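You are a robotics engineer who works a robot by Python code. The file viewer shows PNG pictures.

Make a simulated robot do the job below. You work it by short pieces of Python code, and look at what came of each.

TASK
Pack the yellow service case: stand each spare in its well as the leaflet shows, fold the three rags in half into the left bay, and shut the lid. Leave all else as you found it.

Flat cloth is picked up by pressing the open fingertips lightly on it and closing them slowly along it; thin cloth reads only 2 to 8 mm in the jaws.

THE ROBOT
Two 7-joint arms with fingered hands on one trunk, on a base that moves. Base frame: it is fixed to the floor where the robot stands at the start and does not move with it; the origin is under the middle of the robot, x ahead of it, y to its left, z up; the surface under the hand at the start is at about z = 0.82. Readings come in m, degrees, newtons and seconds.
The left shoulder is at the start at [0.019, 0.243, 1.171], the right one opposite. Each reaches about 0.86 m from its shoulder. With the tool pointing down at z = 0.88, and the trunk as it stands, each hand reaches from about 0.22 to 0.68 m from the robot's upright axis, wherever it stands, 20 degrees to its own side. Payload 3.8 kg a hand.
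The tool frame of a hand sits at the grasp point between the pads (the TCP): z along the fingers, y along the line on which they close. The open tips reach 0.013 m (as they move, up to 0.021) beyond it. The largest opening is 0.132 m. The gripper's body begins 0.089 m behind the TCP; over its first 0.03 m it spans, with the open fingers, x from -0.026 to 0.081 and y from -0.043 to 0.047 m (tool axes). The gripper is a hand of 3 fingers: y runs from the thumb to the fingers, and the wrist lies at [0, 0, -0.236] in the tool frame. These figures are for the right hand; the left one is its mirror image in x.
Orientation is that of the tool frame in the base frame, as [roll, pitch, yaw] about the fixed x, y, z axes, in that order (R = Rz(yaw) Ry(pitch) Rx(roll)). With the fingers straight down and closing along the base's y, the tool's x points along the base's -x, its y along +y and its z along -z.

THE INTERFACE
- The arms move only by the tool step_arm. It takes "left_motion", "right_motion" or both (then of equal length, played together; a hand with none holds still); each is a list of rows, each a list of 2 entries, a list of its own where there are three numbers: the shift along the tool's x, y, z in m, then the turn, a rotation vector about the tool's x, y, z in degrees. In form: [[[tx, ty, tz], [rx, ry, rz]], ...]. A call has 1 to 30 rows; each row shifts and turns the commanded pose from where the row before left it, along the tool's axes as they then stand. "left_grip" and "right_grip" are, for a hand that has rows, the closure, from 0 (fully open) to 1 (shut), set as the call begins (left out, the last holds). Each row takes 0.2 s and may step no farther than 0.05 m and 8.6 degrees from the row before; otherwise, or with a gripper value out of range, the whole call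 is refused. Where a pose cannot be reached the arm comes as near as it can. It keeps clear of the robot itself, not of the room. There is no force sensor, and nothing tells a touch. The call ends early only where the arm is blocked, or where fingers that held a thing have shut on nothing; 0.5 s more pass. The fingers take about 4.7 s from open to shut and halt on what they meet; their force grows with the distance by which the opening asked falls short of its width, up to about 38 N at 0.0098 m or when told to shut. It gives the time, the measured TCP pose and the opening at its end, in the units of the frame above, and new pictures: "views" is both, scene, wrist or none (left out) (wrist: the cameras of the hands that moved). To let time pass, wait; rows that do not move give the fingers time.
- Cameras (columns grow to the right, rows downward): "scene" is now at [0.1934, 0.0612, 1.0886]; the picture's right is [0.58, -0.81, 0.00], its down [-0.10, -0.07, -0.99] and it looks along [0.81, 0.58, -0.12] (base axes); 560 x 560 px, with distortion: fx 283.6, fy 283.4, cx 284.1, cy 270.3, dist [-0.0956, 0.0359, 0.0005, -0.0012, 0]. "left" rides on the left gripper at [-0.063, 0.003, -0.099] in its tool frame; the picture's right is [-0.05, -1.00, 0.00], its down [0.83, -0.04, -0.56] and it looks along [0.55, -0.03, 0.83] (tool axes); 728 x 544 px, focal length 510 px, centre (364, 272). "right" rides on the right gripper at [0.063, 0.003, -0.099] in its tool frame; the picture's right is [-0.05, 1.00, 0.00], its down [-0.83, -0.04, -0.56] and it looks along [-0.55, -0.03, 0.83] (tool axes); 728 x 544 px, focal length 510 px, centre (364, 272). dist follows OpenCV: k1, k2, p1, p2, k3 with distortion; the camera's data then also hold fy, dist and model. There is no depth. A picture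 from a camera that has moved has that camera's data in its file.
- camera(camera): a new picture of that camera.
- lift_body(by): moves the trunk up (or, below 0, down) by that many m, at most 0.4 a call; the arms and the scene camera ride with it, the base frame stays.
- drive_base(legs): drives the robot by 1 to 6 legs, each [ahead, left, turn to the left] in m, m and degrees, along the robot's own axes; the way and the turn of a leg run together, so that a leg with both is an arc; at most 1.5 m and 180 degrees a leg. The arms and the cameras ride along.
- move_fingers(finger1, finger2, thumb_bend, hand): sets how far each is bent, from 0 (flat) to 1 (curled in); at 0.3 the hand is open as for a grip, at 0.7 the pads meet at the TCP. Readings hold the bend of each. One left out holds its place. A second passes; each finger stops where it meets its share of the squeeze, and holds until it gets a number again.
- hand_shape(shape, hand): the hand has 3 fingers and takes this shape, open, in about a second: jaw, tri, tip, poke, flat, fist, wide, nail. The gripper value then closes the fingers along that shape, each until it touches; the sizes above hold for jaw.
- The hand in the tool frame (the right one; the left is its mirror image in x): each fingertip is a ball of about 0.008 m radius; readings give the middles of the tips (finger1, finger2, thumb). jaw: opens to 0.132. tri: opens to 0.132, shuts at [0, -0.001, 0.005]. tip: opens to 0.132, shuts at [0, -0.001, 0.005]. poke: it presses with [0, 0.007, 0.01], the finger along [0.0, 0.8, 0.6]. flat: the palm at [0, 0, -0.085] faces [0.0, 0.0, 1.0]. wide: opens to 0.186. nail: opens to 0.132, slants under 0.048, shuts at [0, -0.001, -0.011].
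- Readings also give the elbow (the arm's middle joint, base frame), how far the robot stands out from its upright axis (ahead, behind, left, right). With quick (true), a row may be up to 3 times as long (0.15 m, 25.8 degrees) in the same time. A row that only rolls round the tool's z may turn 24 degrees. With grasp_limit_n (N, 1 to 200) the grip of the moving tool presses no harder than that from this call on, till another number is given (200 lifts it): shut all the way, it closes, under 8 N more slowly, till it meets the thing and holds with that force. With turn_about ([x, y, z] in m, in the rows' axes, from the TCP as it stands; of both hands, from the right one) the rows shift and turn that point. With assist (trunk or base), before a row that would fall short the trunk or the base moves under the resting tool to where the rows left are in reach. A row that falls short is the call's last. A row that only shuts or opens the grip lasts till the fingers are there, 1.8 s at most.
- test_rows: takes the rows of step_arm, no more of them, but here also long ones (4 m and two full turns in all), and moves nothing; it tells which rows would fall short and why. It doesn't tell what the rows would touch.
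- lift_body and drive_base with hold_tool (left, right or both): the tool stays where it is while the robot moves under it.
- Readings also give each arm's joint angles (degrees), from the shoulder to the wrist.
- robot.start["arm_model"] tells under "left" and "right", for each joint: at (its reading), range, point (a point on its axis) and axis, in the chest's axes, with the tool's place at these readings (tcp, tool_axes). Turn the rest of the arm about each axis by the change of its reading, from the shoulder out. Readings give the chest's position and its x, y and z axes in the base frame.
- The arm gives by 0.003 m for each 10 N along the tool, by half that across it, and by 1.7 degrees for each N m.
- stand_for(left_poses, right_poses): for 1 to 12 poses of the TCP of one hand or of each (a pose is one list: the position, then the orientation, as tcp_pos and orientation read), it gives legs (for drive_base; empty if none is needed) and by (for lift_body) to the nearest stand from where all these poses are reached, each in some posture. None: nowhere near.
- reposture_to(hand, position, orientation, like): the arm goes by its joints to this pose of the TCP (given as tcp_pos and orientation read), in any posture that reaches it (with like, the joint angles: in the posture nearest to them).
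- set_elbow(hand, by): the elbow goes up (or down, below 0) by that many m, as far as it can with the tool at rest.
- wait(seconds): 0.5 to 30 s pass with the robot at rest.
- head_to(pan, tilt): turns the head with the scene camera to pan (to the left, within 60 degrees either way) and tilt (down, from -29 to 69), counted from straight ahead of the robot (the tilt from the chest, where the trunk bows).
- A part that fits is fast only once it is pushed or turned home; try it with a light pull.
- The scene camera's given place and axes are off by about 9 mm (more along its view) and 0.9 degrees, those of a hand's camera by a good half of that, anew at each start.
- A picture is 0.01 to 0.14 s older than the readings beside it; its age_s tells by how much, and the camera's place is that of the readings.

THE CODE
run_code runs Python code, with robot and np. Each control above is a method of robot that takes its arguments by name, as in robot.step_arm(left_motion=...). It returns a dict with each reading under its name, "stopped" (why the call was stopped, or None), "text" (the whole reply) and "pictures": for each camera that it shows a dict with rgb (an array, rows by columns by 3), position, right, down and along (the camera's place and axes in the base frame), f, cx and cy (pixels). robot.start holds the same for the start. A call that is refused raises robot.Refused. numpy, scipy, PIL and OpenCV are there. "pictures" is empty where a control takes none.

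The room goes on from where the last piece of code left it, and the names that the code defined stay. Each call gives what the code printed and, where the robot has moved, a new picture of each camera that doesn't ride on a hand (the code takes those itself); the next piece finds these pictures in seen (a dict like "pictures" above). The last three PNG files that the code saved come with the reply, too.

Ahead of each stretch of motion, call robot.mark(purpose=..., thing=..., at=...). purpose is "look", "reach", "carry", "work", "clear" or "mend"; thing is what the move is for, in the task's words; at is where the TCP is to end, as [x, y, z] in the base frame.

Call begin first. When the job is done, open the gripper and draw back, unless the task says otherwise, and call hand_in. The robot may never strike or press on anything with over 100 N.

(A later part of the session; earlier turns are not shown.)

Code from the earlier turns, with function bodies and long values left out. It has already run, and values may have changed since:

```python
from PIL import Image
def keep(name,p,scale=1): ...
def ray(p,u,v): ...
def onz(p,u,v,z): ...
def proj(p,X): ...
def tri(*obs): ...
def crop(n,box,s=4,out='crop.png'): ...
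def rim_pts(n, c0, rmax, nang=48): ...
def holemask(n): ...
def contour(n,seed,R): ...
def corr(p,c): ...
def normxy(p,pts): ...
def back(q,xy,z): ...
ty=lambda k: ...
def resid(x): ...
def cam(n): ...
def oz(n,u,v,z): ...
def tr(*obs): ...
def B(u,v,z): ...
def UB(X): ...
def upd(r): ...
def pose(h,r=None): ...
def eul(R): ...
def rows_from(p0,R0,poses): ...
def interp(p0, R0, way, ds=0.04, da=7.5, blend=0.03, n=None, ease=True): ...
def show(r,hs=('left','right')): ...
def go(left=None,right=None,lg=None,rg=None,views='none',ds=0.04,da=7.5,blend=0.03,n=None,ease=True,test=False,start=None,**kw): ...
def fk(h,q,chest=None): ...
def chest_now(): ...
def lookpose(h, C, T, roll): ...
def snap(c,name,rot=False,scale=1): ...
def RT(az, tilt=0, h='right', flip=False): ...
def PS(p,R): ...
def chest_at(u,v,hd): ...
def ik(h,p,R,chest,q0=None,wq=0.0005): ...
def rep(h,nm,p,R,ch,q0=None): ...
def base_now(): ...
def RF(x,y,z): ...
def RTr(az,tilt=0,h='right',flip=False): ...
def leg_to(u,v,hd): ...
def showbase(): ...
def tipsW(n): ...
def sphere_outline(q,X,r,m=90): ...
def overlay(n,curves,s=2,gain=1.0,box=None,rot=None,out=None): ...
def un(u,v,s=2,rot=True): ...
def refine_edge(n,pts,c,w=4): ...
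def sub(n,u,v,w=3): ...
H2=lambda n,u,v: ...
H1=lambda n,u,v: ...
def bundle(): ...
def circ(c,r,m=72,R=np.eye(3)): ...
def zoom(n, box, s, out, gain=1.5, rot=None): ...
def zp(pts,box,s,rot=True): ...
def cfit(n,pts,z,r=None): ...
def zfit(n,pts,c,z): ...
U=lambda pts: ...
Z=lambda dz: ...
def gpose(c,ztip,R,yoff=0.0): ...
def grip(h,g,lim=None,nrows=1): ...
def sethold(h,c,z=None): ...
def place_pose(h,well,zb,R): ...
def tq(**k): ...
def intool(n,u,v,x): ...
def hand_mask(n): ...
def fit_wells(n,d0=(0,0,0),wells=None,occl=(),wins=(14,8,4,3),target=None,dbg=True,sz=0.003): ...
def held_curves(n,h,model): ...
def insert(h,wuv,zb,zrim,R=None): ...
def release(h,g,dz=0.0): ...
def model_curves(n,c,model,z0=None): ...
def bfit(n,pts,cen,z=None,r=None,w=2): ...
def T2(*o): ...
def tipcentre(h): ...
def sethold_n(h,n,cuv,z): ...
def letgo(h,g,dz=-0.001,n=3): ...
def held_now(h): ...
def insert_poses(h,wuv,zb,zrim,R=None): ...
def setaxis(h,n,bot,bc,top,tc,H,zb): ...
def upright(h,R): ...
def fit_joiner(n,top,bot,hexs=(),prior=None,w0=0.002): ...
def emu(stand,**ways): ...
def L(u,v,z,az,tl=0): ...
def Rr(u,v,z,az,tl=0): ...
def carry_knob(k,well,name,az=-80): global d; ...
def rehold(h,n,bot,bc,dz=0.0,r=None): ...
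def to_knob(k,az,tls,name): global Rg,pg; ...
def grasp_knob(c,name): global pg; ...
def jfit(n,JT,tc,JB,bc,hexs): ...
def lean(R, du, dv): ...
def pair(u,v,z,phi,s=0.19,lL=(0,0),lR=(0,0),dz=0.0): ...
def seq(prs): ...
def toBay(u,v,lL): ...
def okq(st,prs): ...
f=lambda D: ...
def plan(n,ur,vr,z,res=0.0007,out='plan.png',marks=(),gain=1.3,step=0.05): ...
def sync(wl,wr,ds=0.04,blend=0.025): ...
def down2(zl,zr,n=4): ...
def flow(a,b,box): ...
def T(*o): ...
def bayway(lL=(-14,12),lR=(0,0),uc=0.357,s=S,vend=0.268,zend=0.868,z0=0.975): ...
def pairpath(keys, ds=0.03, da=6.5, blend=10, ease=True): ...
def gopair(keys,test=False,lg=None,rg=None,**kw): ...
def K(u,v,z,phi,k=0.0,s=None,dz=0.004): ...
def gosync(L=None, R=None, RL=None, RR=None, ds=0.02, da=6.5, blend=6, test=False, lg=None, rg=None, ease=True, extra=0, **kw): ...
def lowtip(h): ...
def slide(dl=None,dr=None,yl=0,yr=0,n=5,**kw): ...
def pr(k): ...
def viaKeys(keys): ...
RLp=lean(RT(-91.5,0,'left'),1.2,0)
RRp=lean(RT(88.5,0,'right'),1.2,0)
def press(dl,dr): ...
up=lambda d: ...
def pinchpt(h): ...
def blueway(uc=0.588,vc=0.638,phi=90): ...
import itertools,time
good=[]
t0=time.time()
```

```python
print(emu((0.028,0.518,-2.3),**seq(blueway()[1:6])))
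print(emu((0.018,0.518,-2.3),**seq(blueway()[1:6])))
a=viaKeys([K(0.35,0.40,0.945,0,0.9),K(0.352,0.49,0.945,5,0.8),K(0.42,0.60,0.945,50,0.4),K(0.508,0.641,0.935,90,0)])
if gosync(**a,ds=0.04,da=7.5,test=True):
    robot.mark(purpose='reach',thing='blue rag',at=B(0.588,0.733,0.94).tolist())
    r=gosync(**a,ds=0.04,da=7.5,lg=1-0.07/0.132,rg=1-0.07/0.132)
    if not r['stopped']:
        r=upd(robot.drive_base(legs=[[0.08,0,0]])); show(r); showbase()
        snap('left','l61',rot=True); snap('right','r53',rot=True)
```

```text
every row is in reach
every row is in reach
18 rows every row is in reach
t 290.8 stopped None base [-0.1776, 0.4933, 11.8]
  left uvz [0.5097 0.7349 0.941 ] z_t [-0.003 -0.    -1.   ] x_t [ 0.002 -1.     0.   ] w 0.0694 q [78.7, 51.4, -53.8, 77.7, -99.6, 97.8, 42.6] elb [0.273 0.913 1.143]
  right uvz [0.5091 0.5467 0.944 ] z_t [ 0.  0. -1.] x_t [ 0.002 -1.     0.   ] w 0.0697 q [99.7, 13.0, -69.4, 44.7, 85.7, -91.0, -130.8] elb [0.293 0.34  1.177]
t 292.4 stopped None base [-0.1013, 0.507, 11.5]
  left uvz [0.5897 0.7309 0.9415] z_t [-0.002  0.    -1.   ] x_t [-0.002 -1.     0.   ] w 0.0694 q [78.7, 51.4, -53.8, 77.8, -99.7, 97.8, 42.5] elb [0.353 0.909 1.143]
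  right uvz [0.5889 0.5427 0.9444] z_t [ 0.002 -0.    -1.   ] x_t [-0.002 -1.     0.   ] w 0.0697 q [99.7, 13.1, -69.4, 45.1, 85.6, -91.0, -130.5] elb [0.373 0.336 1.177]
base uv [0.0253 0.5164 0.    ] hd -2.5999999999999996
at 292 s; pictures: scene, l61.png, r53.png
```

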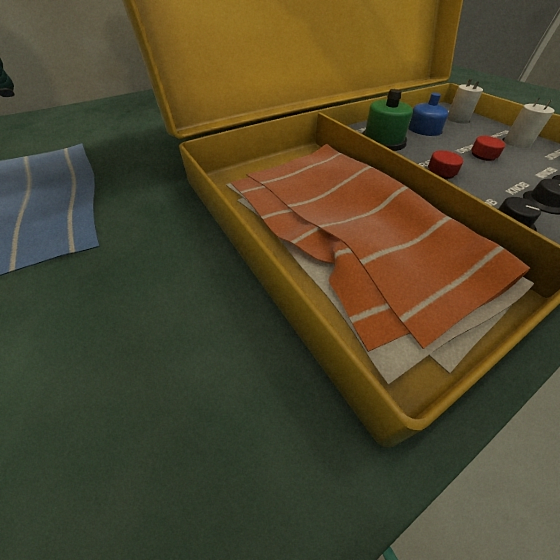

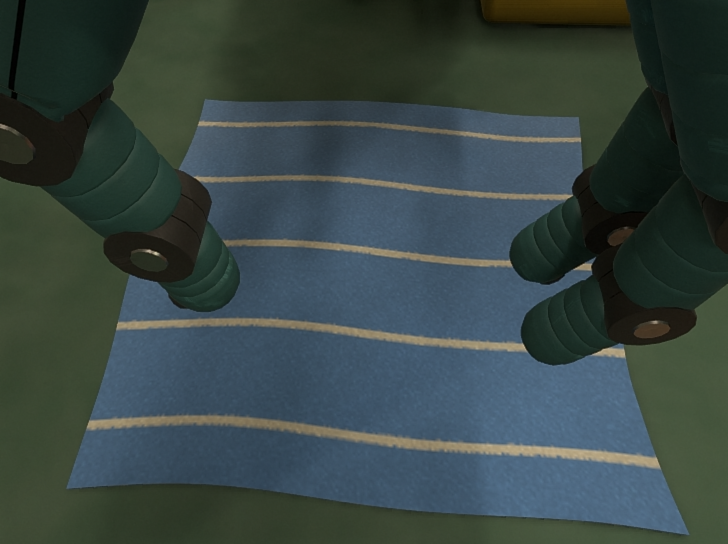

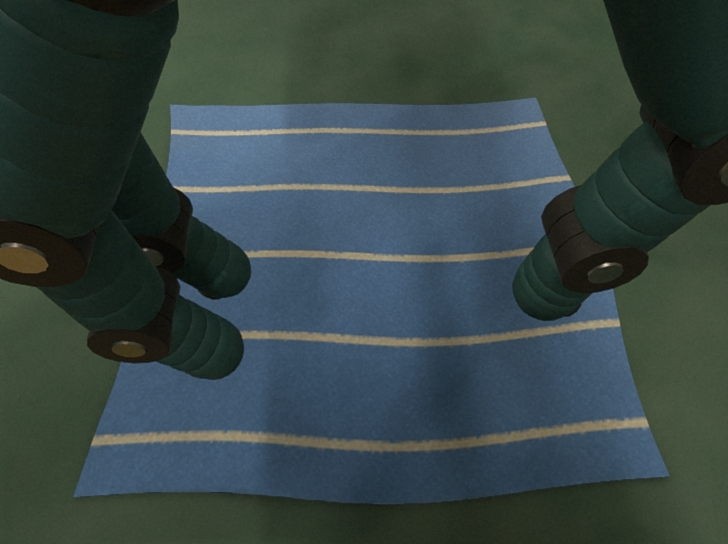

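```python
cs={'farL':((67,488),(537,98)),'nearL':((688,534),(171,104)),'farR':((206,99),(668,476)),'nearR':((579,117),(74,497))}
C={}
for k,(l,r_) in cs.items():
    C[k]=(UB(oz('l61',*un(*l,1),0.821)),UB(oz('r53',*un(*r_,1),0.825))); print(k,T(('l61',*un(*l,1)),('r53',*un(*r_,1))),*C[k])
mL=(C['farL'][0]+C['nearL'][0])/2; mR=(C['farR'][1]+C['nearR'][1])/2; print(mL,mR)
# the same offsets that worked on the orange rag
tL=mL[:2]+np.array([0.311-0.3189,0.951-0.9835])+[-0.001,0]; tR=mR[:2]+np.array([0.3055-0.3173,0.763-0.737])+[0.001,0]; print(tL,tR)
zL,zR=0.8335,0.837
a=dict(L=[(*tL,0.87),(*tL,zL+0.007)],R=[(*tR,0.874),(*tR,zR+0.007)],RL=RLp,RR=RRp,ds=0.025)
if gosync(**a,test=True):
    robot.mark(purpose='reach',thing='blue rag',at=B(*tL,zL).tolist())
    r=gosync(**a); r=down2(zL,zR,3); print(lowtip('left'),lowtip('right'))
    snap('left','l62',rot=True); snap('right','r54',rot=True)
```

```text
farL (array([0.7151, 0.7609, 0.8271]), [0.0023, 0.0023]) [0.7159 0.7601 0.821 ] [0.7191 0.7649 0.825 ]
nearL (array([0.4676, 0.7698, 0.8275]), [0.0015, 0.0015]) [0.4656 0.7689 0.821 ] [0.4647 0.774  0.825 ]
farR (array([0.7098, 0.5144, 0.8266]), [0.0023, 0.0023]) [0.7101 0.5087 0.821 ] [0.7133 0.5148 0.825 ]
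nearR (array([0.4594, 0.5219, 0.8223]), [0.0009, 0.0009]) [0.4576 0.5198 0.821 ] [0.4617 0.5213 0.825 ]
[0.5908 0.7645 0.821 ] [0.5875 0.518  0.825 ]
[0.5819 0.732 ] [0.5767 0.544 ]
6 rows every row is in reach
t 294.1 stopped None base [-0.101, 0.5071, 11.5]
  left uvz [0.5829 0.7319 0.8403] z_t [-0.019  0.001 -1.   ] x_t [-0.026 -1.     0.   ] w 0.0694 q [70.9, 48.1, -57.5, 75.3, -104.3, 88.6, 39.7] elb [0.345 0.906 1.096]
  right uvz [0.5777 0.5438 0.8434] z_t [-0.017  0.    -1.   ] x_t [-0.026 -1.    -0.   ] w 0.0697 q [90.8, 9.3, -71.7, 42.8, 80.7, -83.7, -129.8] elb [0.365 0.341 1.121]
t 295.0 stopped None base [-0.101, 0.5071, 11.5]
  left uvz [0.5827 0.7321 0.8335] z_t [-0.019  0.001 -1.   ] x_t [-0.026 -1.     0.   ] w 0.0694 q [70.5, 47.7, -57.8, 74.8, -104.7, 87.9, 39.5] elb [0.345 0.905 1.093]
  right uvz [0.5778 0.5439 0.8375] z_t [-0.017 -0.001 -1.   ] x_t [-0.026 -1.     0.002] w 0.0697 q [90.4, 8.7, -71.8, 41.9, 80.4, -83.2, -130.2] elb [0.365 0.344 1.118]
lag 0.0 0.000500000000000056
[[-0.0119, 0.0433, 0.0047], [0.0127, 0.0431, 0.0043], [-0.0004, -0.0444, 0.0039]] [[0.0123, 0.0427, 0.005], [-0.0115, 0.0422, 0.0049], [0.0, -0.0442, 0.0042]]
0.8287483522801794 0.8325292508867087
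at 295 s; pictures: scene, l62.png, r54.png
```

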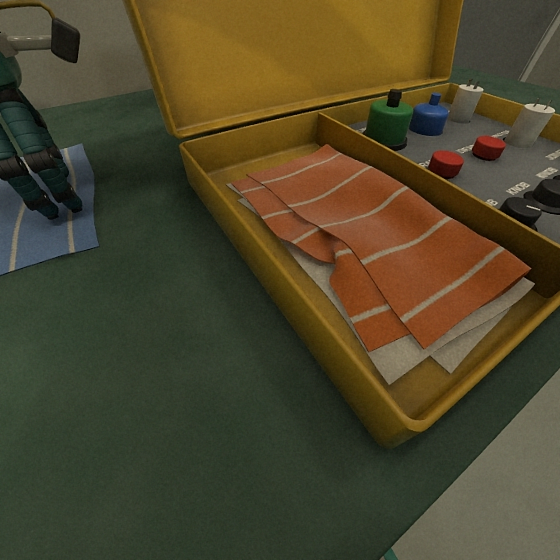

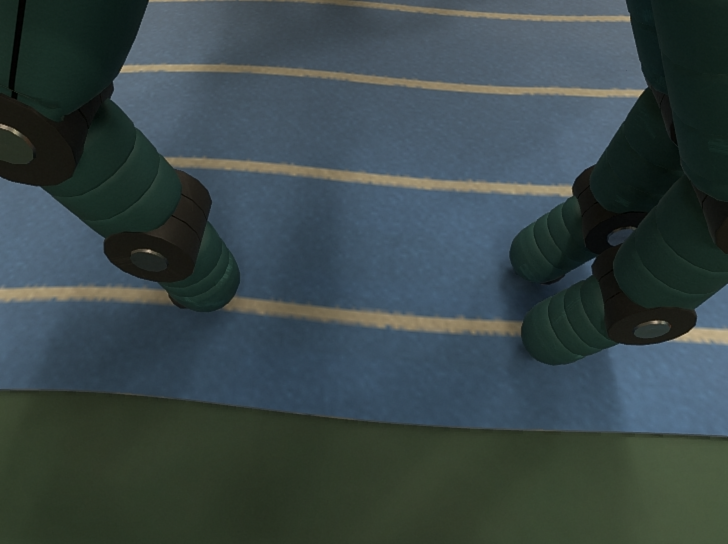

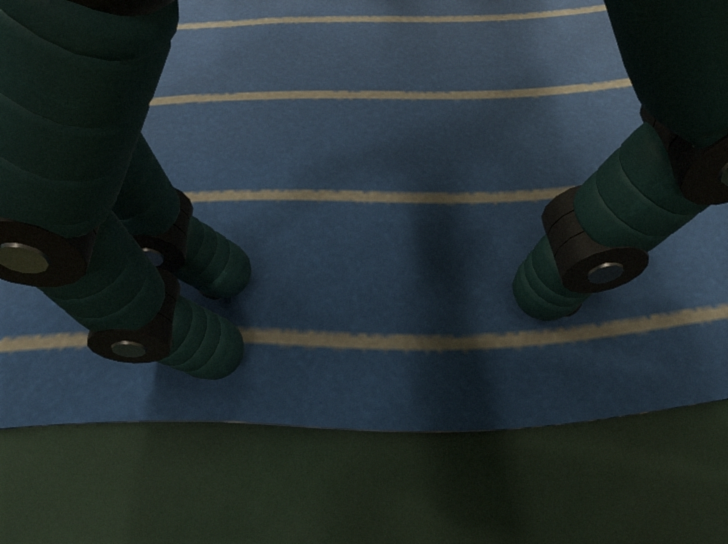

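```python
robot.mark(purpose='work',thing='blue rag',at=B(*tL,0.832).tolist())
r=press(0.0022,0.0018)
zl,zr=pose('left')[0][2],pose('right')[0][2]
lagL=zl-(0.8335-0.0022); lagR=zr-(0.837-0.0018); print(lagL,lagR)
if lagL>0.0005 and lagR>0.0005:
    rows=[[[0,0,0],[0,0,0]]]*12
    r=upd(robot.step_arm(left_motion=rows,right_motion=rows,left_grip=1.0,right_grip=1.0,grasp_limit_n=7)); show(r); print(r['left_fingertips'],r['right_fingertips'])
    snap('left','l63',rot=True); snap('right','r55',rot=True)
```

```text
{'left': (np.float64(0.0008), np.float64(0.8327), [[-0.0119, 0.0433, 0.0047], [0.0127, 0.0431, 0.0043], [-0.0004, -0.0444, 0.0039]]), 'right': (np.float64(0.0003), np.float64(0.8372), [[0.0123, 0.0427, 0.005], [-0.0115, 0.0422, 0.0049], [0.0, -0.0442, 0.0042]])}
0.0013999999999999568 0.002000000000000113
t 301.7 stopped None base [-0.101, 0.5071, 11.5]
  left uvz [0.583  0.7317 0.8331] z_t [-0.019  0.001 -1.   ] x_t [-0.026 -1.     0.   ] w 0.0088 q [70.5, 47.6, -57.8, 74.7, -104.8, 87.8, 39.5] elb [0.345 0.904 1.093]
  right uvz [0.5769 0.5437 0.8369] z_t [-0.019  0.001 -1.   ] x_t [-0.026 -1.     0.   ] w 0.0091 q [90.4, 8.6, -71.7, 41.6, 80.4, -83.3, -130.4] elb [0.364 0.344 1.117]
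[[-0.0115, 0.0199, 0.0058], [0.0121, 0.0124, 0.0041], [0.0004, -0.0033, 0.002]] [[0.0118, 0.0041, 0.0048], [-0.0119, 0.0014, 0.0041], [0.0, -0.0184, 0.0033]]
at 302 s; pictures: scene, l63.png, r55.png
```

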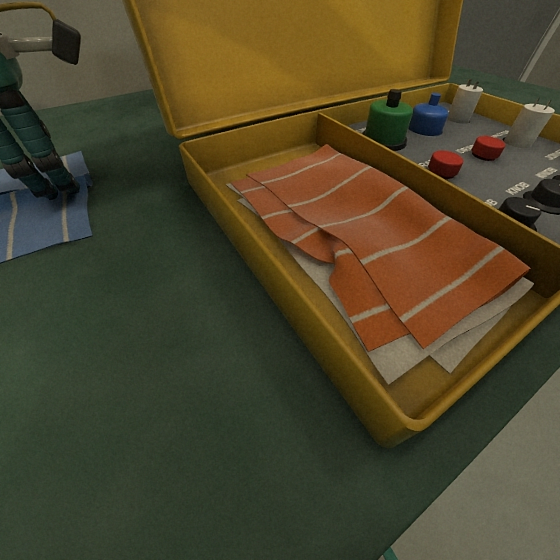

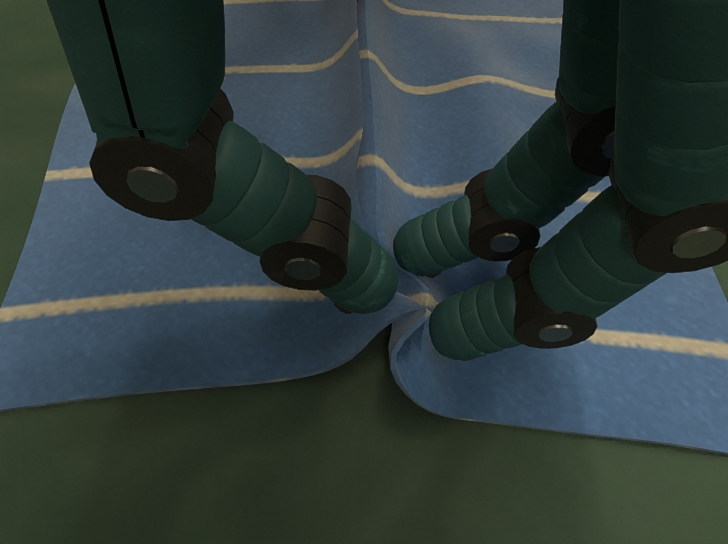

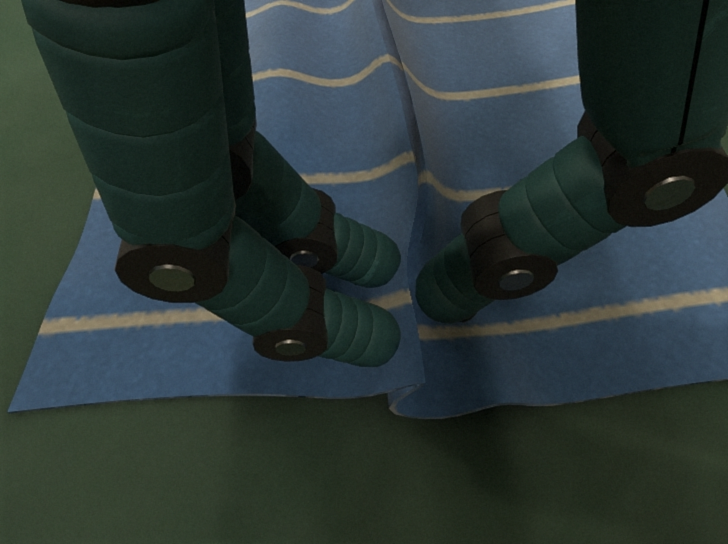

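```python
rows=[up(0.0005),up(0.0005),up(0.0005),up(0.0005),up(0),up(0.002),up(0.004),up(0.006),up(0.008),up(0.008),up(0.004)]
robot.mark(purpose='work',thing='blue rag',at=B(*tL,0.866).tolist())
r=upd(robot.step_arm(left_motion=rows,right_motion=rows,left_grip=1.0,right_grip=1.0,grasp_limit_n=12)); show(r); print(r['left_fingertips'],r['right_fingertips'])
snap('left','l64',rot=True); snap('right','r56',rot=True)
```

```text
t 304.4 stopped None base [-0.101, 0.5071, 11.5]
  left uvz [0.5834 0.7317 0.8655] z_t [-0.019  0.001 -1.   ] x_t [-0.026 -1.     0.   ] w 0.001 q [72.8, 49.3, -56.7, 76.7, -102.9, 91.0, 40.4] elb [0.347 0.909 1.108]
  right uvz [0.5784 0.5441 0.8694] z_t [-0.019 -0.001 -1.   ] x_t [-0.026 -1.     0.002] w 0.0034 q [92.6, 10.5, -70.1, 44.6, 81.1, -86.5, -129.0] elb [0.368 0.337 1.133]
[[-0.012, 0.0135, 0.0037], [0.0124, 0.0079, 0.0045], [-0.0003, 0.0029, 0.0012]] [[0.0124, 0.0004, 0.0042], [-0.0125, -0.0003, 0.0048], [-0.0002, -0.0151, 0.0025]]
at 305 s; pictures: scene, l64.png, r56.png
```

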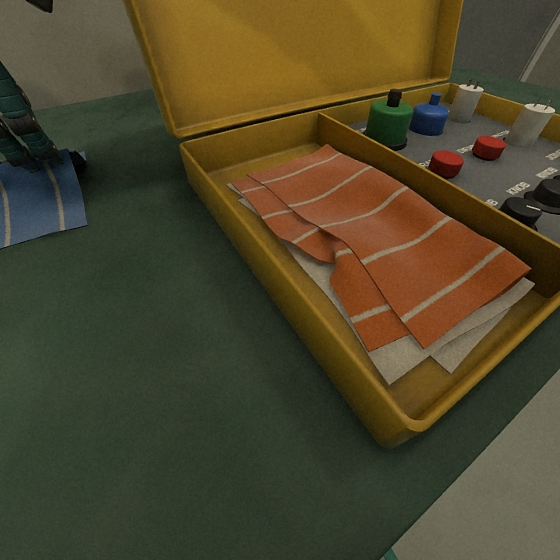

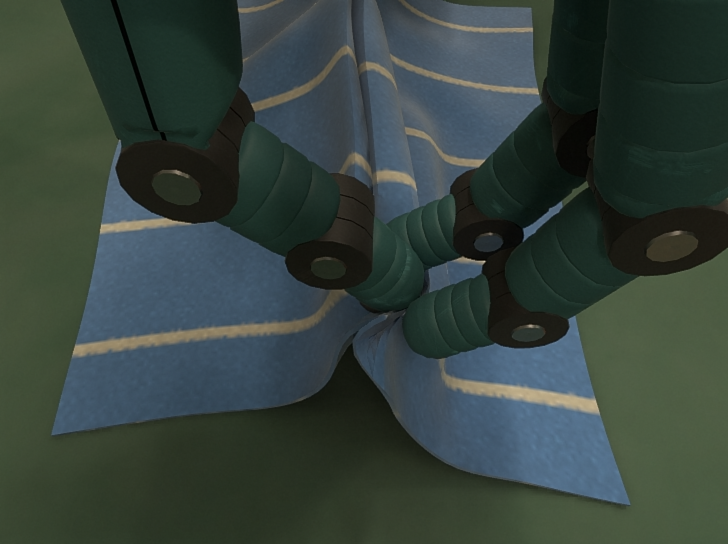

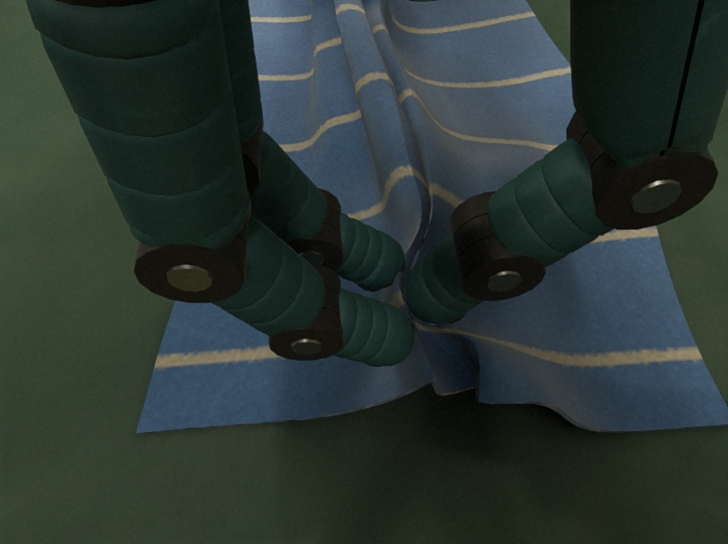

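```python
print(pinchpt('left'),pinchpt('right'))
print('L far',UB(oz('l64',*un(52,435,1),0.822)),'L near',UB(oz('l64',*un(629,504,1),0.822)),'R near',UB(oz('r56',*un(136,433,1),0.826)),'R far',UB(oz('r56',*un(735,426,1),0.826)))
pL,pR=UB(pose('left')[0]),UB(pose('right')[0]); S=float(np.linalg.norm((pL-pR)[:2])); c=(pL+pR)/2; phi0=np.degrees(np.arctan2(*(pL-pR)[[1,0]])); print(S,c,phi0)
keys=[K(c[0],c[1],0.8605,phi0),K(c[0]-0.004,c[1],0.94,phi0),K(c[0]-0.02,c[1],0.99,phi0)]
t=gopair(keys,test=True,ds=0.02)
if 'every row' in t['text']:
    robot.mark(purpose='work',thing='blue rag',at=B(pL[0]-0.02,pL[1],0.995).tolist())
    r=gopair(keys,ds=0.02); print(r['left_fingertips'],r['right_fingertips'])
    snap('left','l65',rot=True); snap('right','r57',rot=True); snap('scene','s24',scale=2)
```

```text
[0.5766 0.7319 0.863 ] [0.5858 0.544  0.8658]
L far [0.6753 0.759  0.822 ] L near [0.5157 0.7751 0.822 ] R near [0.5023 0.5269 0.826 ] R far [0.6818 0.5129 0.826 ]
0.1876882521629951 [0.5809 0.6379 0.8675] 88.45529674078857
8 rows every row is in reach
left fingertips at the last pose, as now bent (base frame): [[0.352, 0.856, 0.991], [0.363, 0.834, 0.991], [0.365, 0.846, 0.994]]
right fingertips at the last pose, as now bent (base frame): [[0.41, 0.652, 0.995], [0.406, 0.675, 0.994], [0.423, 0.667, 0.996]]
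t 306.6 stopped None base [-0.101, 0.5071, 11.5]
  left uvz [0.5637 0.7314 0.9947] z_t [-0.003  0.004 -1.   ] x_t [-0.026 -1.    -0.003] w 0.0 q [82.4, 56.6, -53.0, 85.9, -93.9, 102.2, 46.3] elb [0.346 0.927 1.172]
  right uvz [0.5581 0.5439 0.9989] z_t [-0.005  0.002 -1.   ] x_t [-0.024 -1.    -0.002] w 0.0034 q [102.6, 19.1, -67.0, 58.3, 88.8, -96.4, -120.7] elb [0.377 0.308 1.204]
[[-0.012, 0.0146, 0.0036], [0.0119, 0.007, 0.0042], [-0.0003, 0.0029, 0.0012]] [[0.0124, 0.0004, 0.0042], [-0.0125, -0.0003, 0.0048], [-0.0002, -0.0151, 0.0025]]
at 308 s; pictures: scene, l65.png, r57.png, s24.png
```

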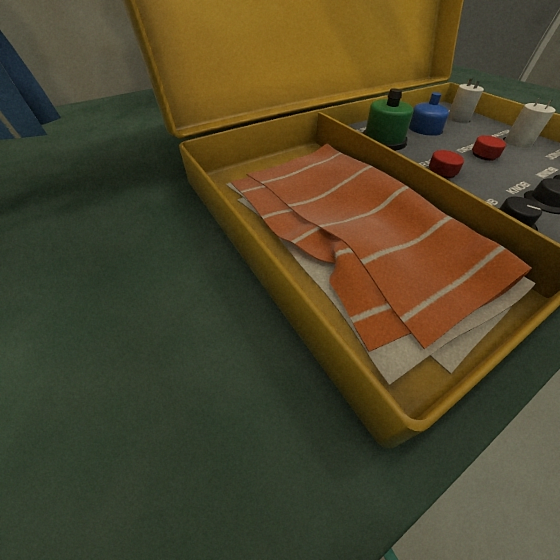

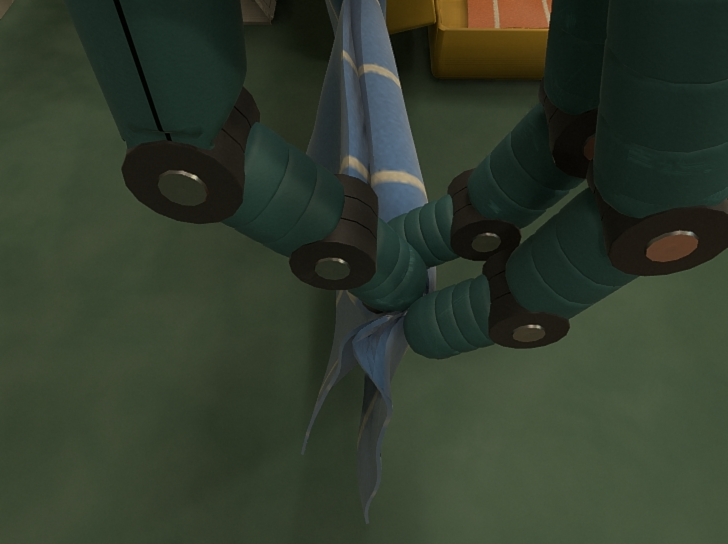

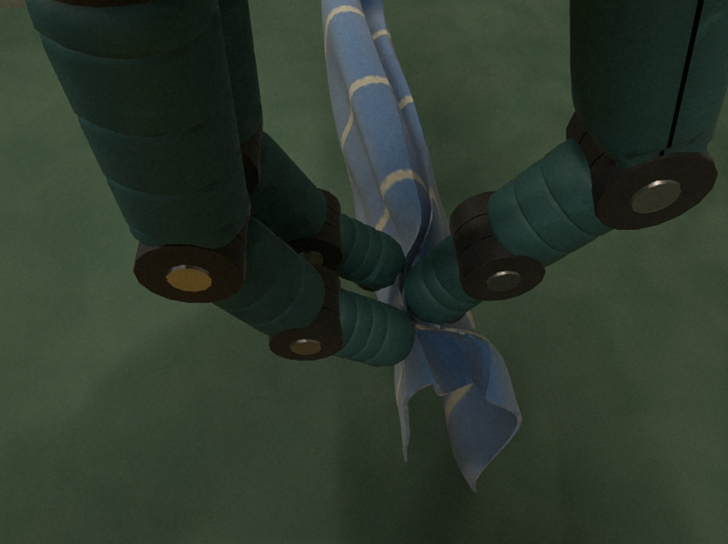

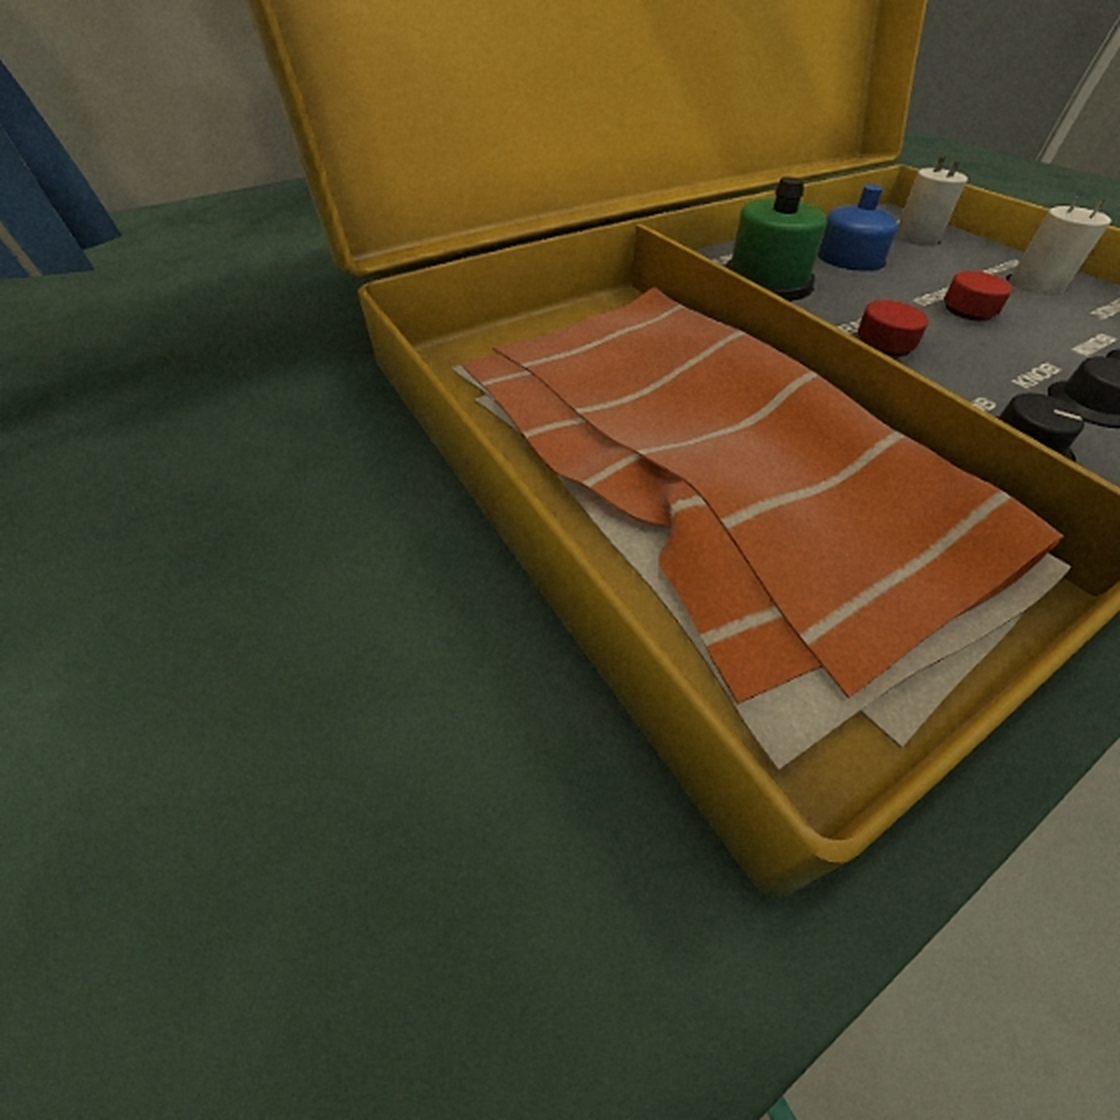

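```python
zoom('l65',(260,0,480,544),2.2,'z1.png',gain=1.9); zoom('r57',(310,0,530,544),2.2,'z2.png',gain=1.9)
Image.fromarray(np.hstack([np.array(Image.open('z1.png')),np.array(Image.open('z2.png'))])).save('z.png')
print('near R',T(('s24',46.5,135),('r57',*un(405,461,1))),'far R',T(('s24',60.5,118),('r57',*un(475,492,1))))
```

```text
near R (array([0.569 , 0.5268, 0.8867]), [0.0003, 0.0003]) far R (array([0.5948, 0.5112, 0.8915]), [0.0007, 0.0007])
at 308 s; pictures: z1.png, z2.png, z.png
```

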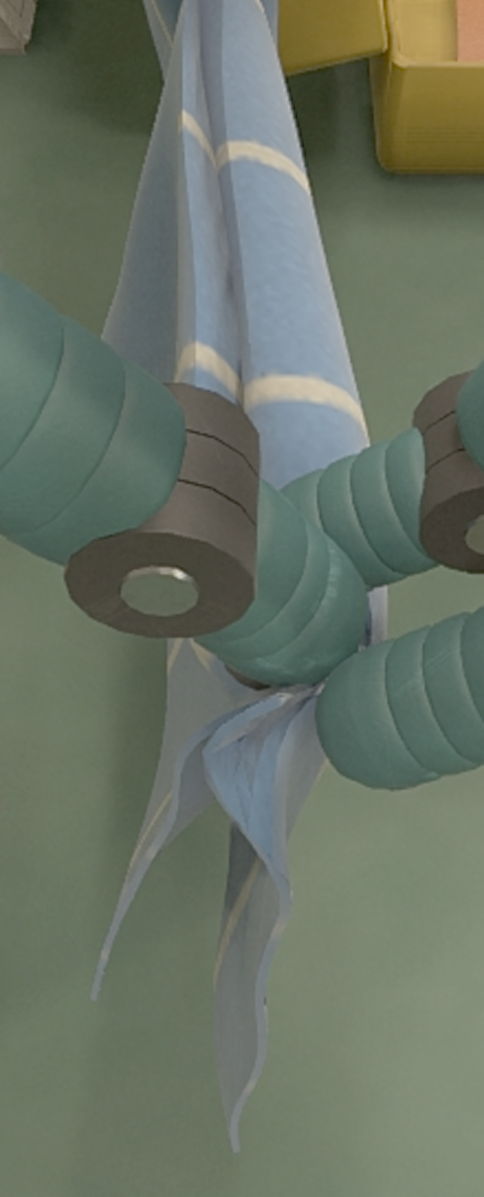

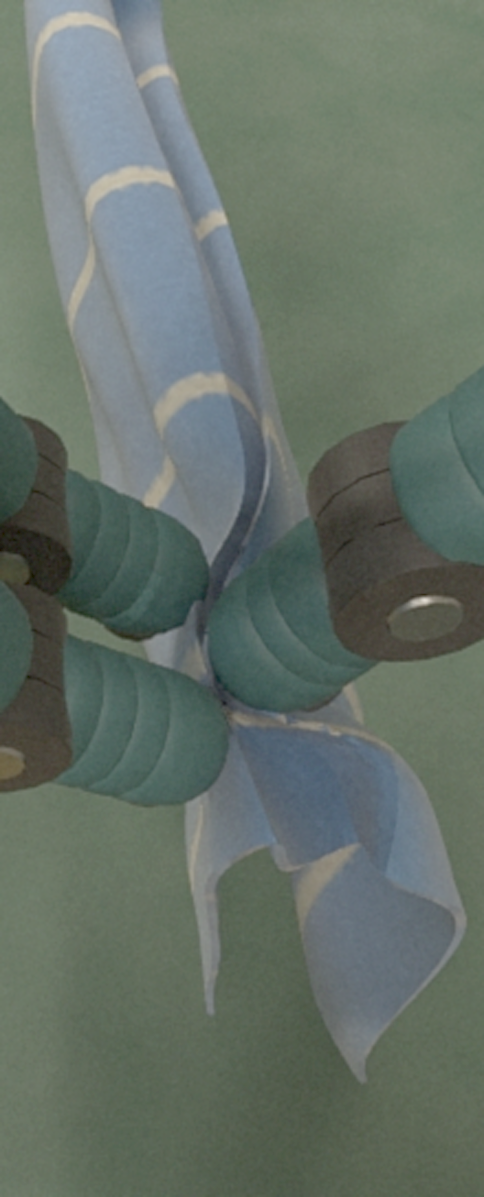

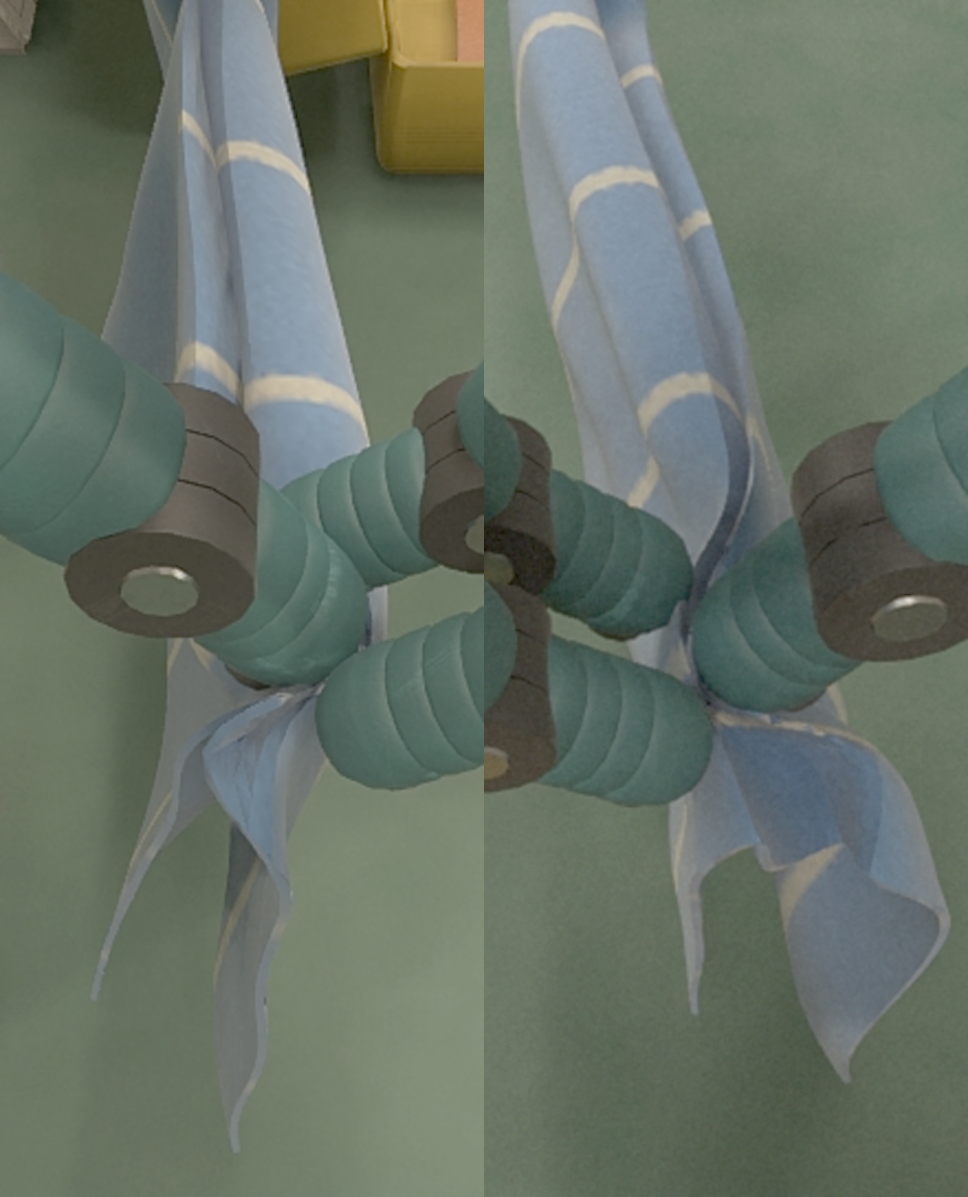

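```python
robot.mark(purpose='carry',thing='blue rag',at=B(0.448,0.395,1.01).tolist())
r=upd(robot.drive_base(legs=[[-0.078,0,0]])); show(r); showbase()
pL,pR=UB(pose('left')[0]),UB(pose('right')[0]); c=(pL+pR)/2; phi0=np.degrees(np.arctan2(*(pL-pR)[[1,0]])); print(c,phi0,r['left_fingertips'])
keysA=[K(c[0],c[1],0.99,phi0),K(0.42,0.60,1.003,50,0.45),K(0.354,0.49,1.008,3,0.95),K(0.354,0.395,1.005,0,1)]
t=gopair(keysA,test=True,ds=0.028)
if 'every row' in t['text'] and not r['stopped']:
    r=gopair(keysA,ds=0.028)
    print(r['left_fingertips'],r['right_fingertips'])
    snap('left','l66',rot=True); snap('right','r58',rot=True); snap('scene','s25',scale=2)
```

```text
t 309.6 stopped None base [-0.1773, 0.4963, 11.7]
  left uvz [0.4873 0.7348 0.9943] z_t [-0.004 -0.002 -1.   ] x_t [-0.026 -1.     0.002] w 0.0 q [82.2, 56.8, -52.8, 86.1, -93.8, 102.0, 46.3] elb [0.269 0.932 1.171]
  right uvz [0.4821 0.5469 0.9984] z_t [-0.003  0.002 -1.   ] x_t [-0.031 -1.    -0.002] w 0.0034 q [102.5, 19.3, -67.0, 58.8, 88.6, -96.3, -119.9] elb [0.301 0.31  1.203]
base uv [-0.0511  0.5245  0.    ] hd -2.4000000000000004
[0.4847 0.6409 0.9963] 88.4056632441058 [[-0.012, 0.0146, 0.0036], [0.0119, 0.007, 0.0042], [-0.0003, 0.0029, 0.0012]]
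18 rows every row is in reach
left fingertips at the last pose, as now bent (base frame): [[0.346, 0.51, 1.007], [0.325, 0.496, 1.002], [0.336, 0.495, 1.009]]
right fingertips at the last pose, as now bent (base frame): [[0.143, 0.445, 1.009], [0.167, 0.449, 1.01], [0.159, 0.432, 1.011]]
t 314.8 stopped None base [-0.1775, 0.4963, 11.7]
  left uvz [0.4458 0.396  1.0105] z_t [ 0.242 -0.133 -0.961] x_t [-0.97  -0.019 -0.242] w 0.0 q [99.0, 19.9, -62.8, 79.8, -105.6, 90.1, -9.2] elb [0.317 0.713 1.188]
  right uvz [0.2589 0.3957 1.0138] z_t [ 0.068 -0.005 -0.998] x_t [-0.998  0.002 -0.068] w 0.0031 q [90.6, 56.8, -57.9, 134.4, 97.1, -97.5, 5.4] elb [0.244 0.101 1.209]
[[-0.012, 0.011, 0.0049], [0.0115, 0.007, 0.0049], [-0.0001, -0.0045, 0.0024]] [[0.0124, 0.0007, 0.0036], [-0.0127, -0.0007, 0.0043], [-0.0002, -0.0137, 0.003]]
at 316 s; pictures: scene, l66.png, r58.png, s25.png
```

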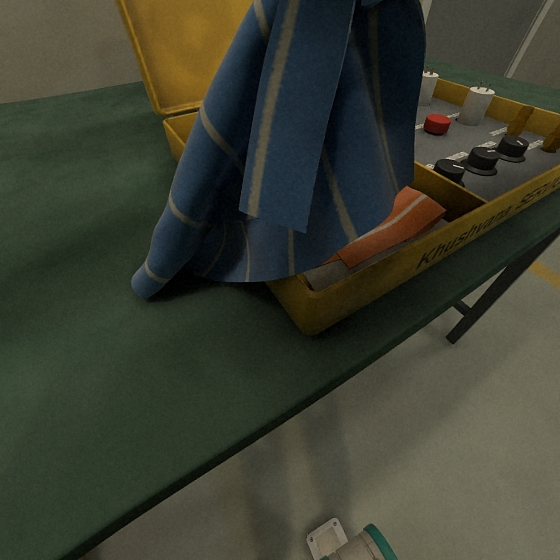

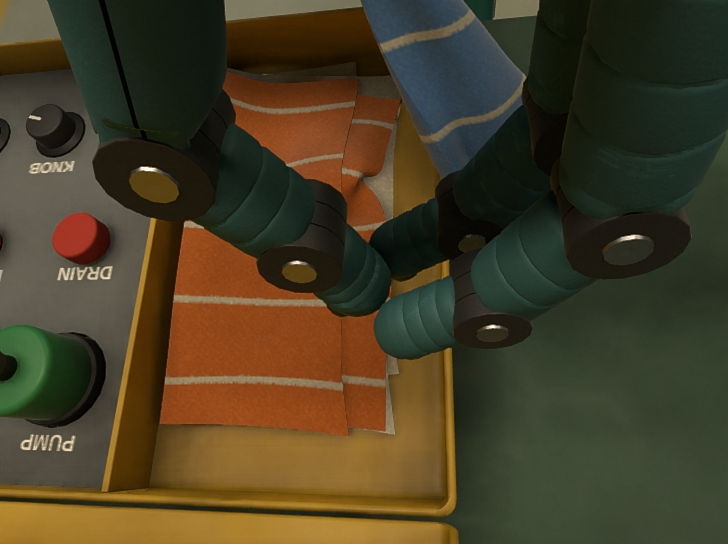

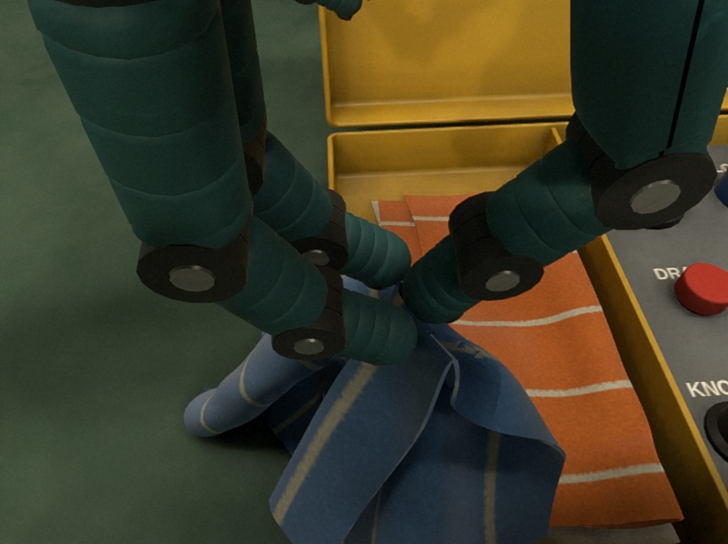

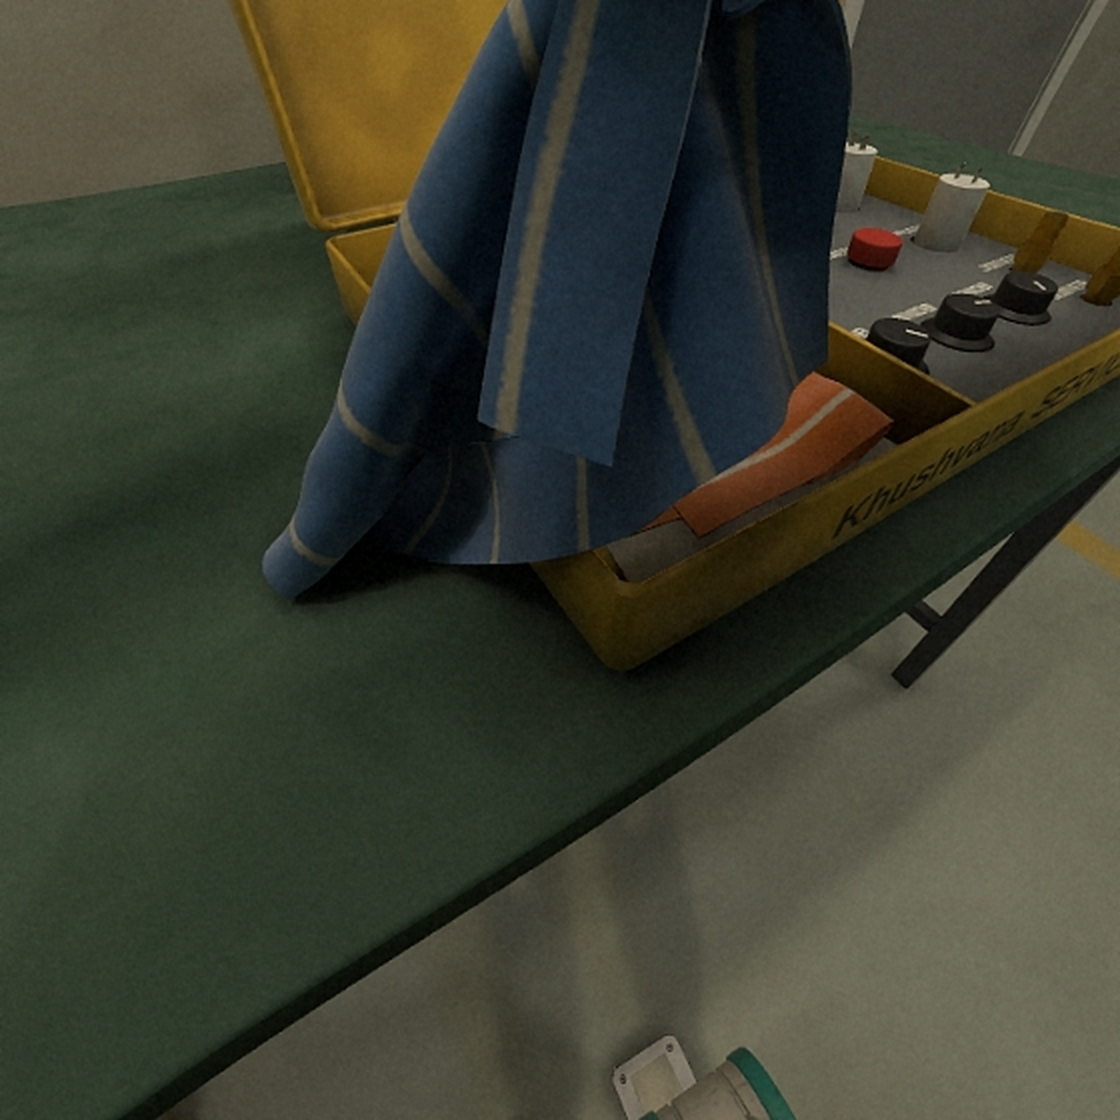

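```python
zoom('r58',(170,270,400,544),4,'z1.png',gain=1.9)
zoom('s25',(110,80,330,320),4.5,'z2.png',gain=2.0,rot=False)
zoom('l66',(340,0,560,230),4,'z3.png',gain=1.7)
print('end',T(('s25',133,282),('r58',*un(184,417,1))))
print('stripe5',T(('s25',146,264),('r58',*un(200,405,1))))
print('stripe4',T(('s25',170,200),('r58',*un(240,371,1))))
```

```text
end (array([0.3022, 0.501 , 0.8399]), [0.0002, 0.0002])
stripe5 (array([0.3036, 0.4883, 0.8508]), [0.0009, 0.0009])
stripe4 (array([0.3004, 0.4576, 0.895 ]), [0.0004, 0.0004])
at 316 s; pictures: z1.png, z2.png, z3.png
```

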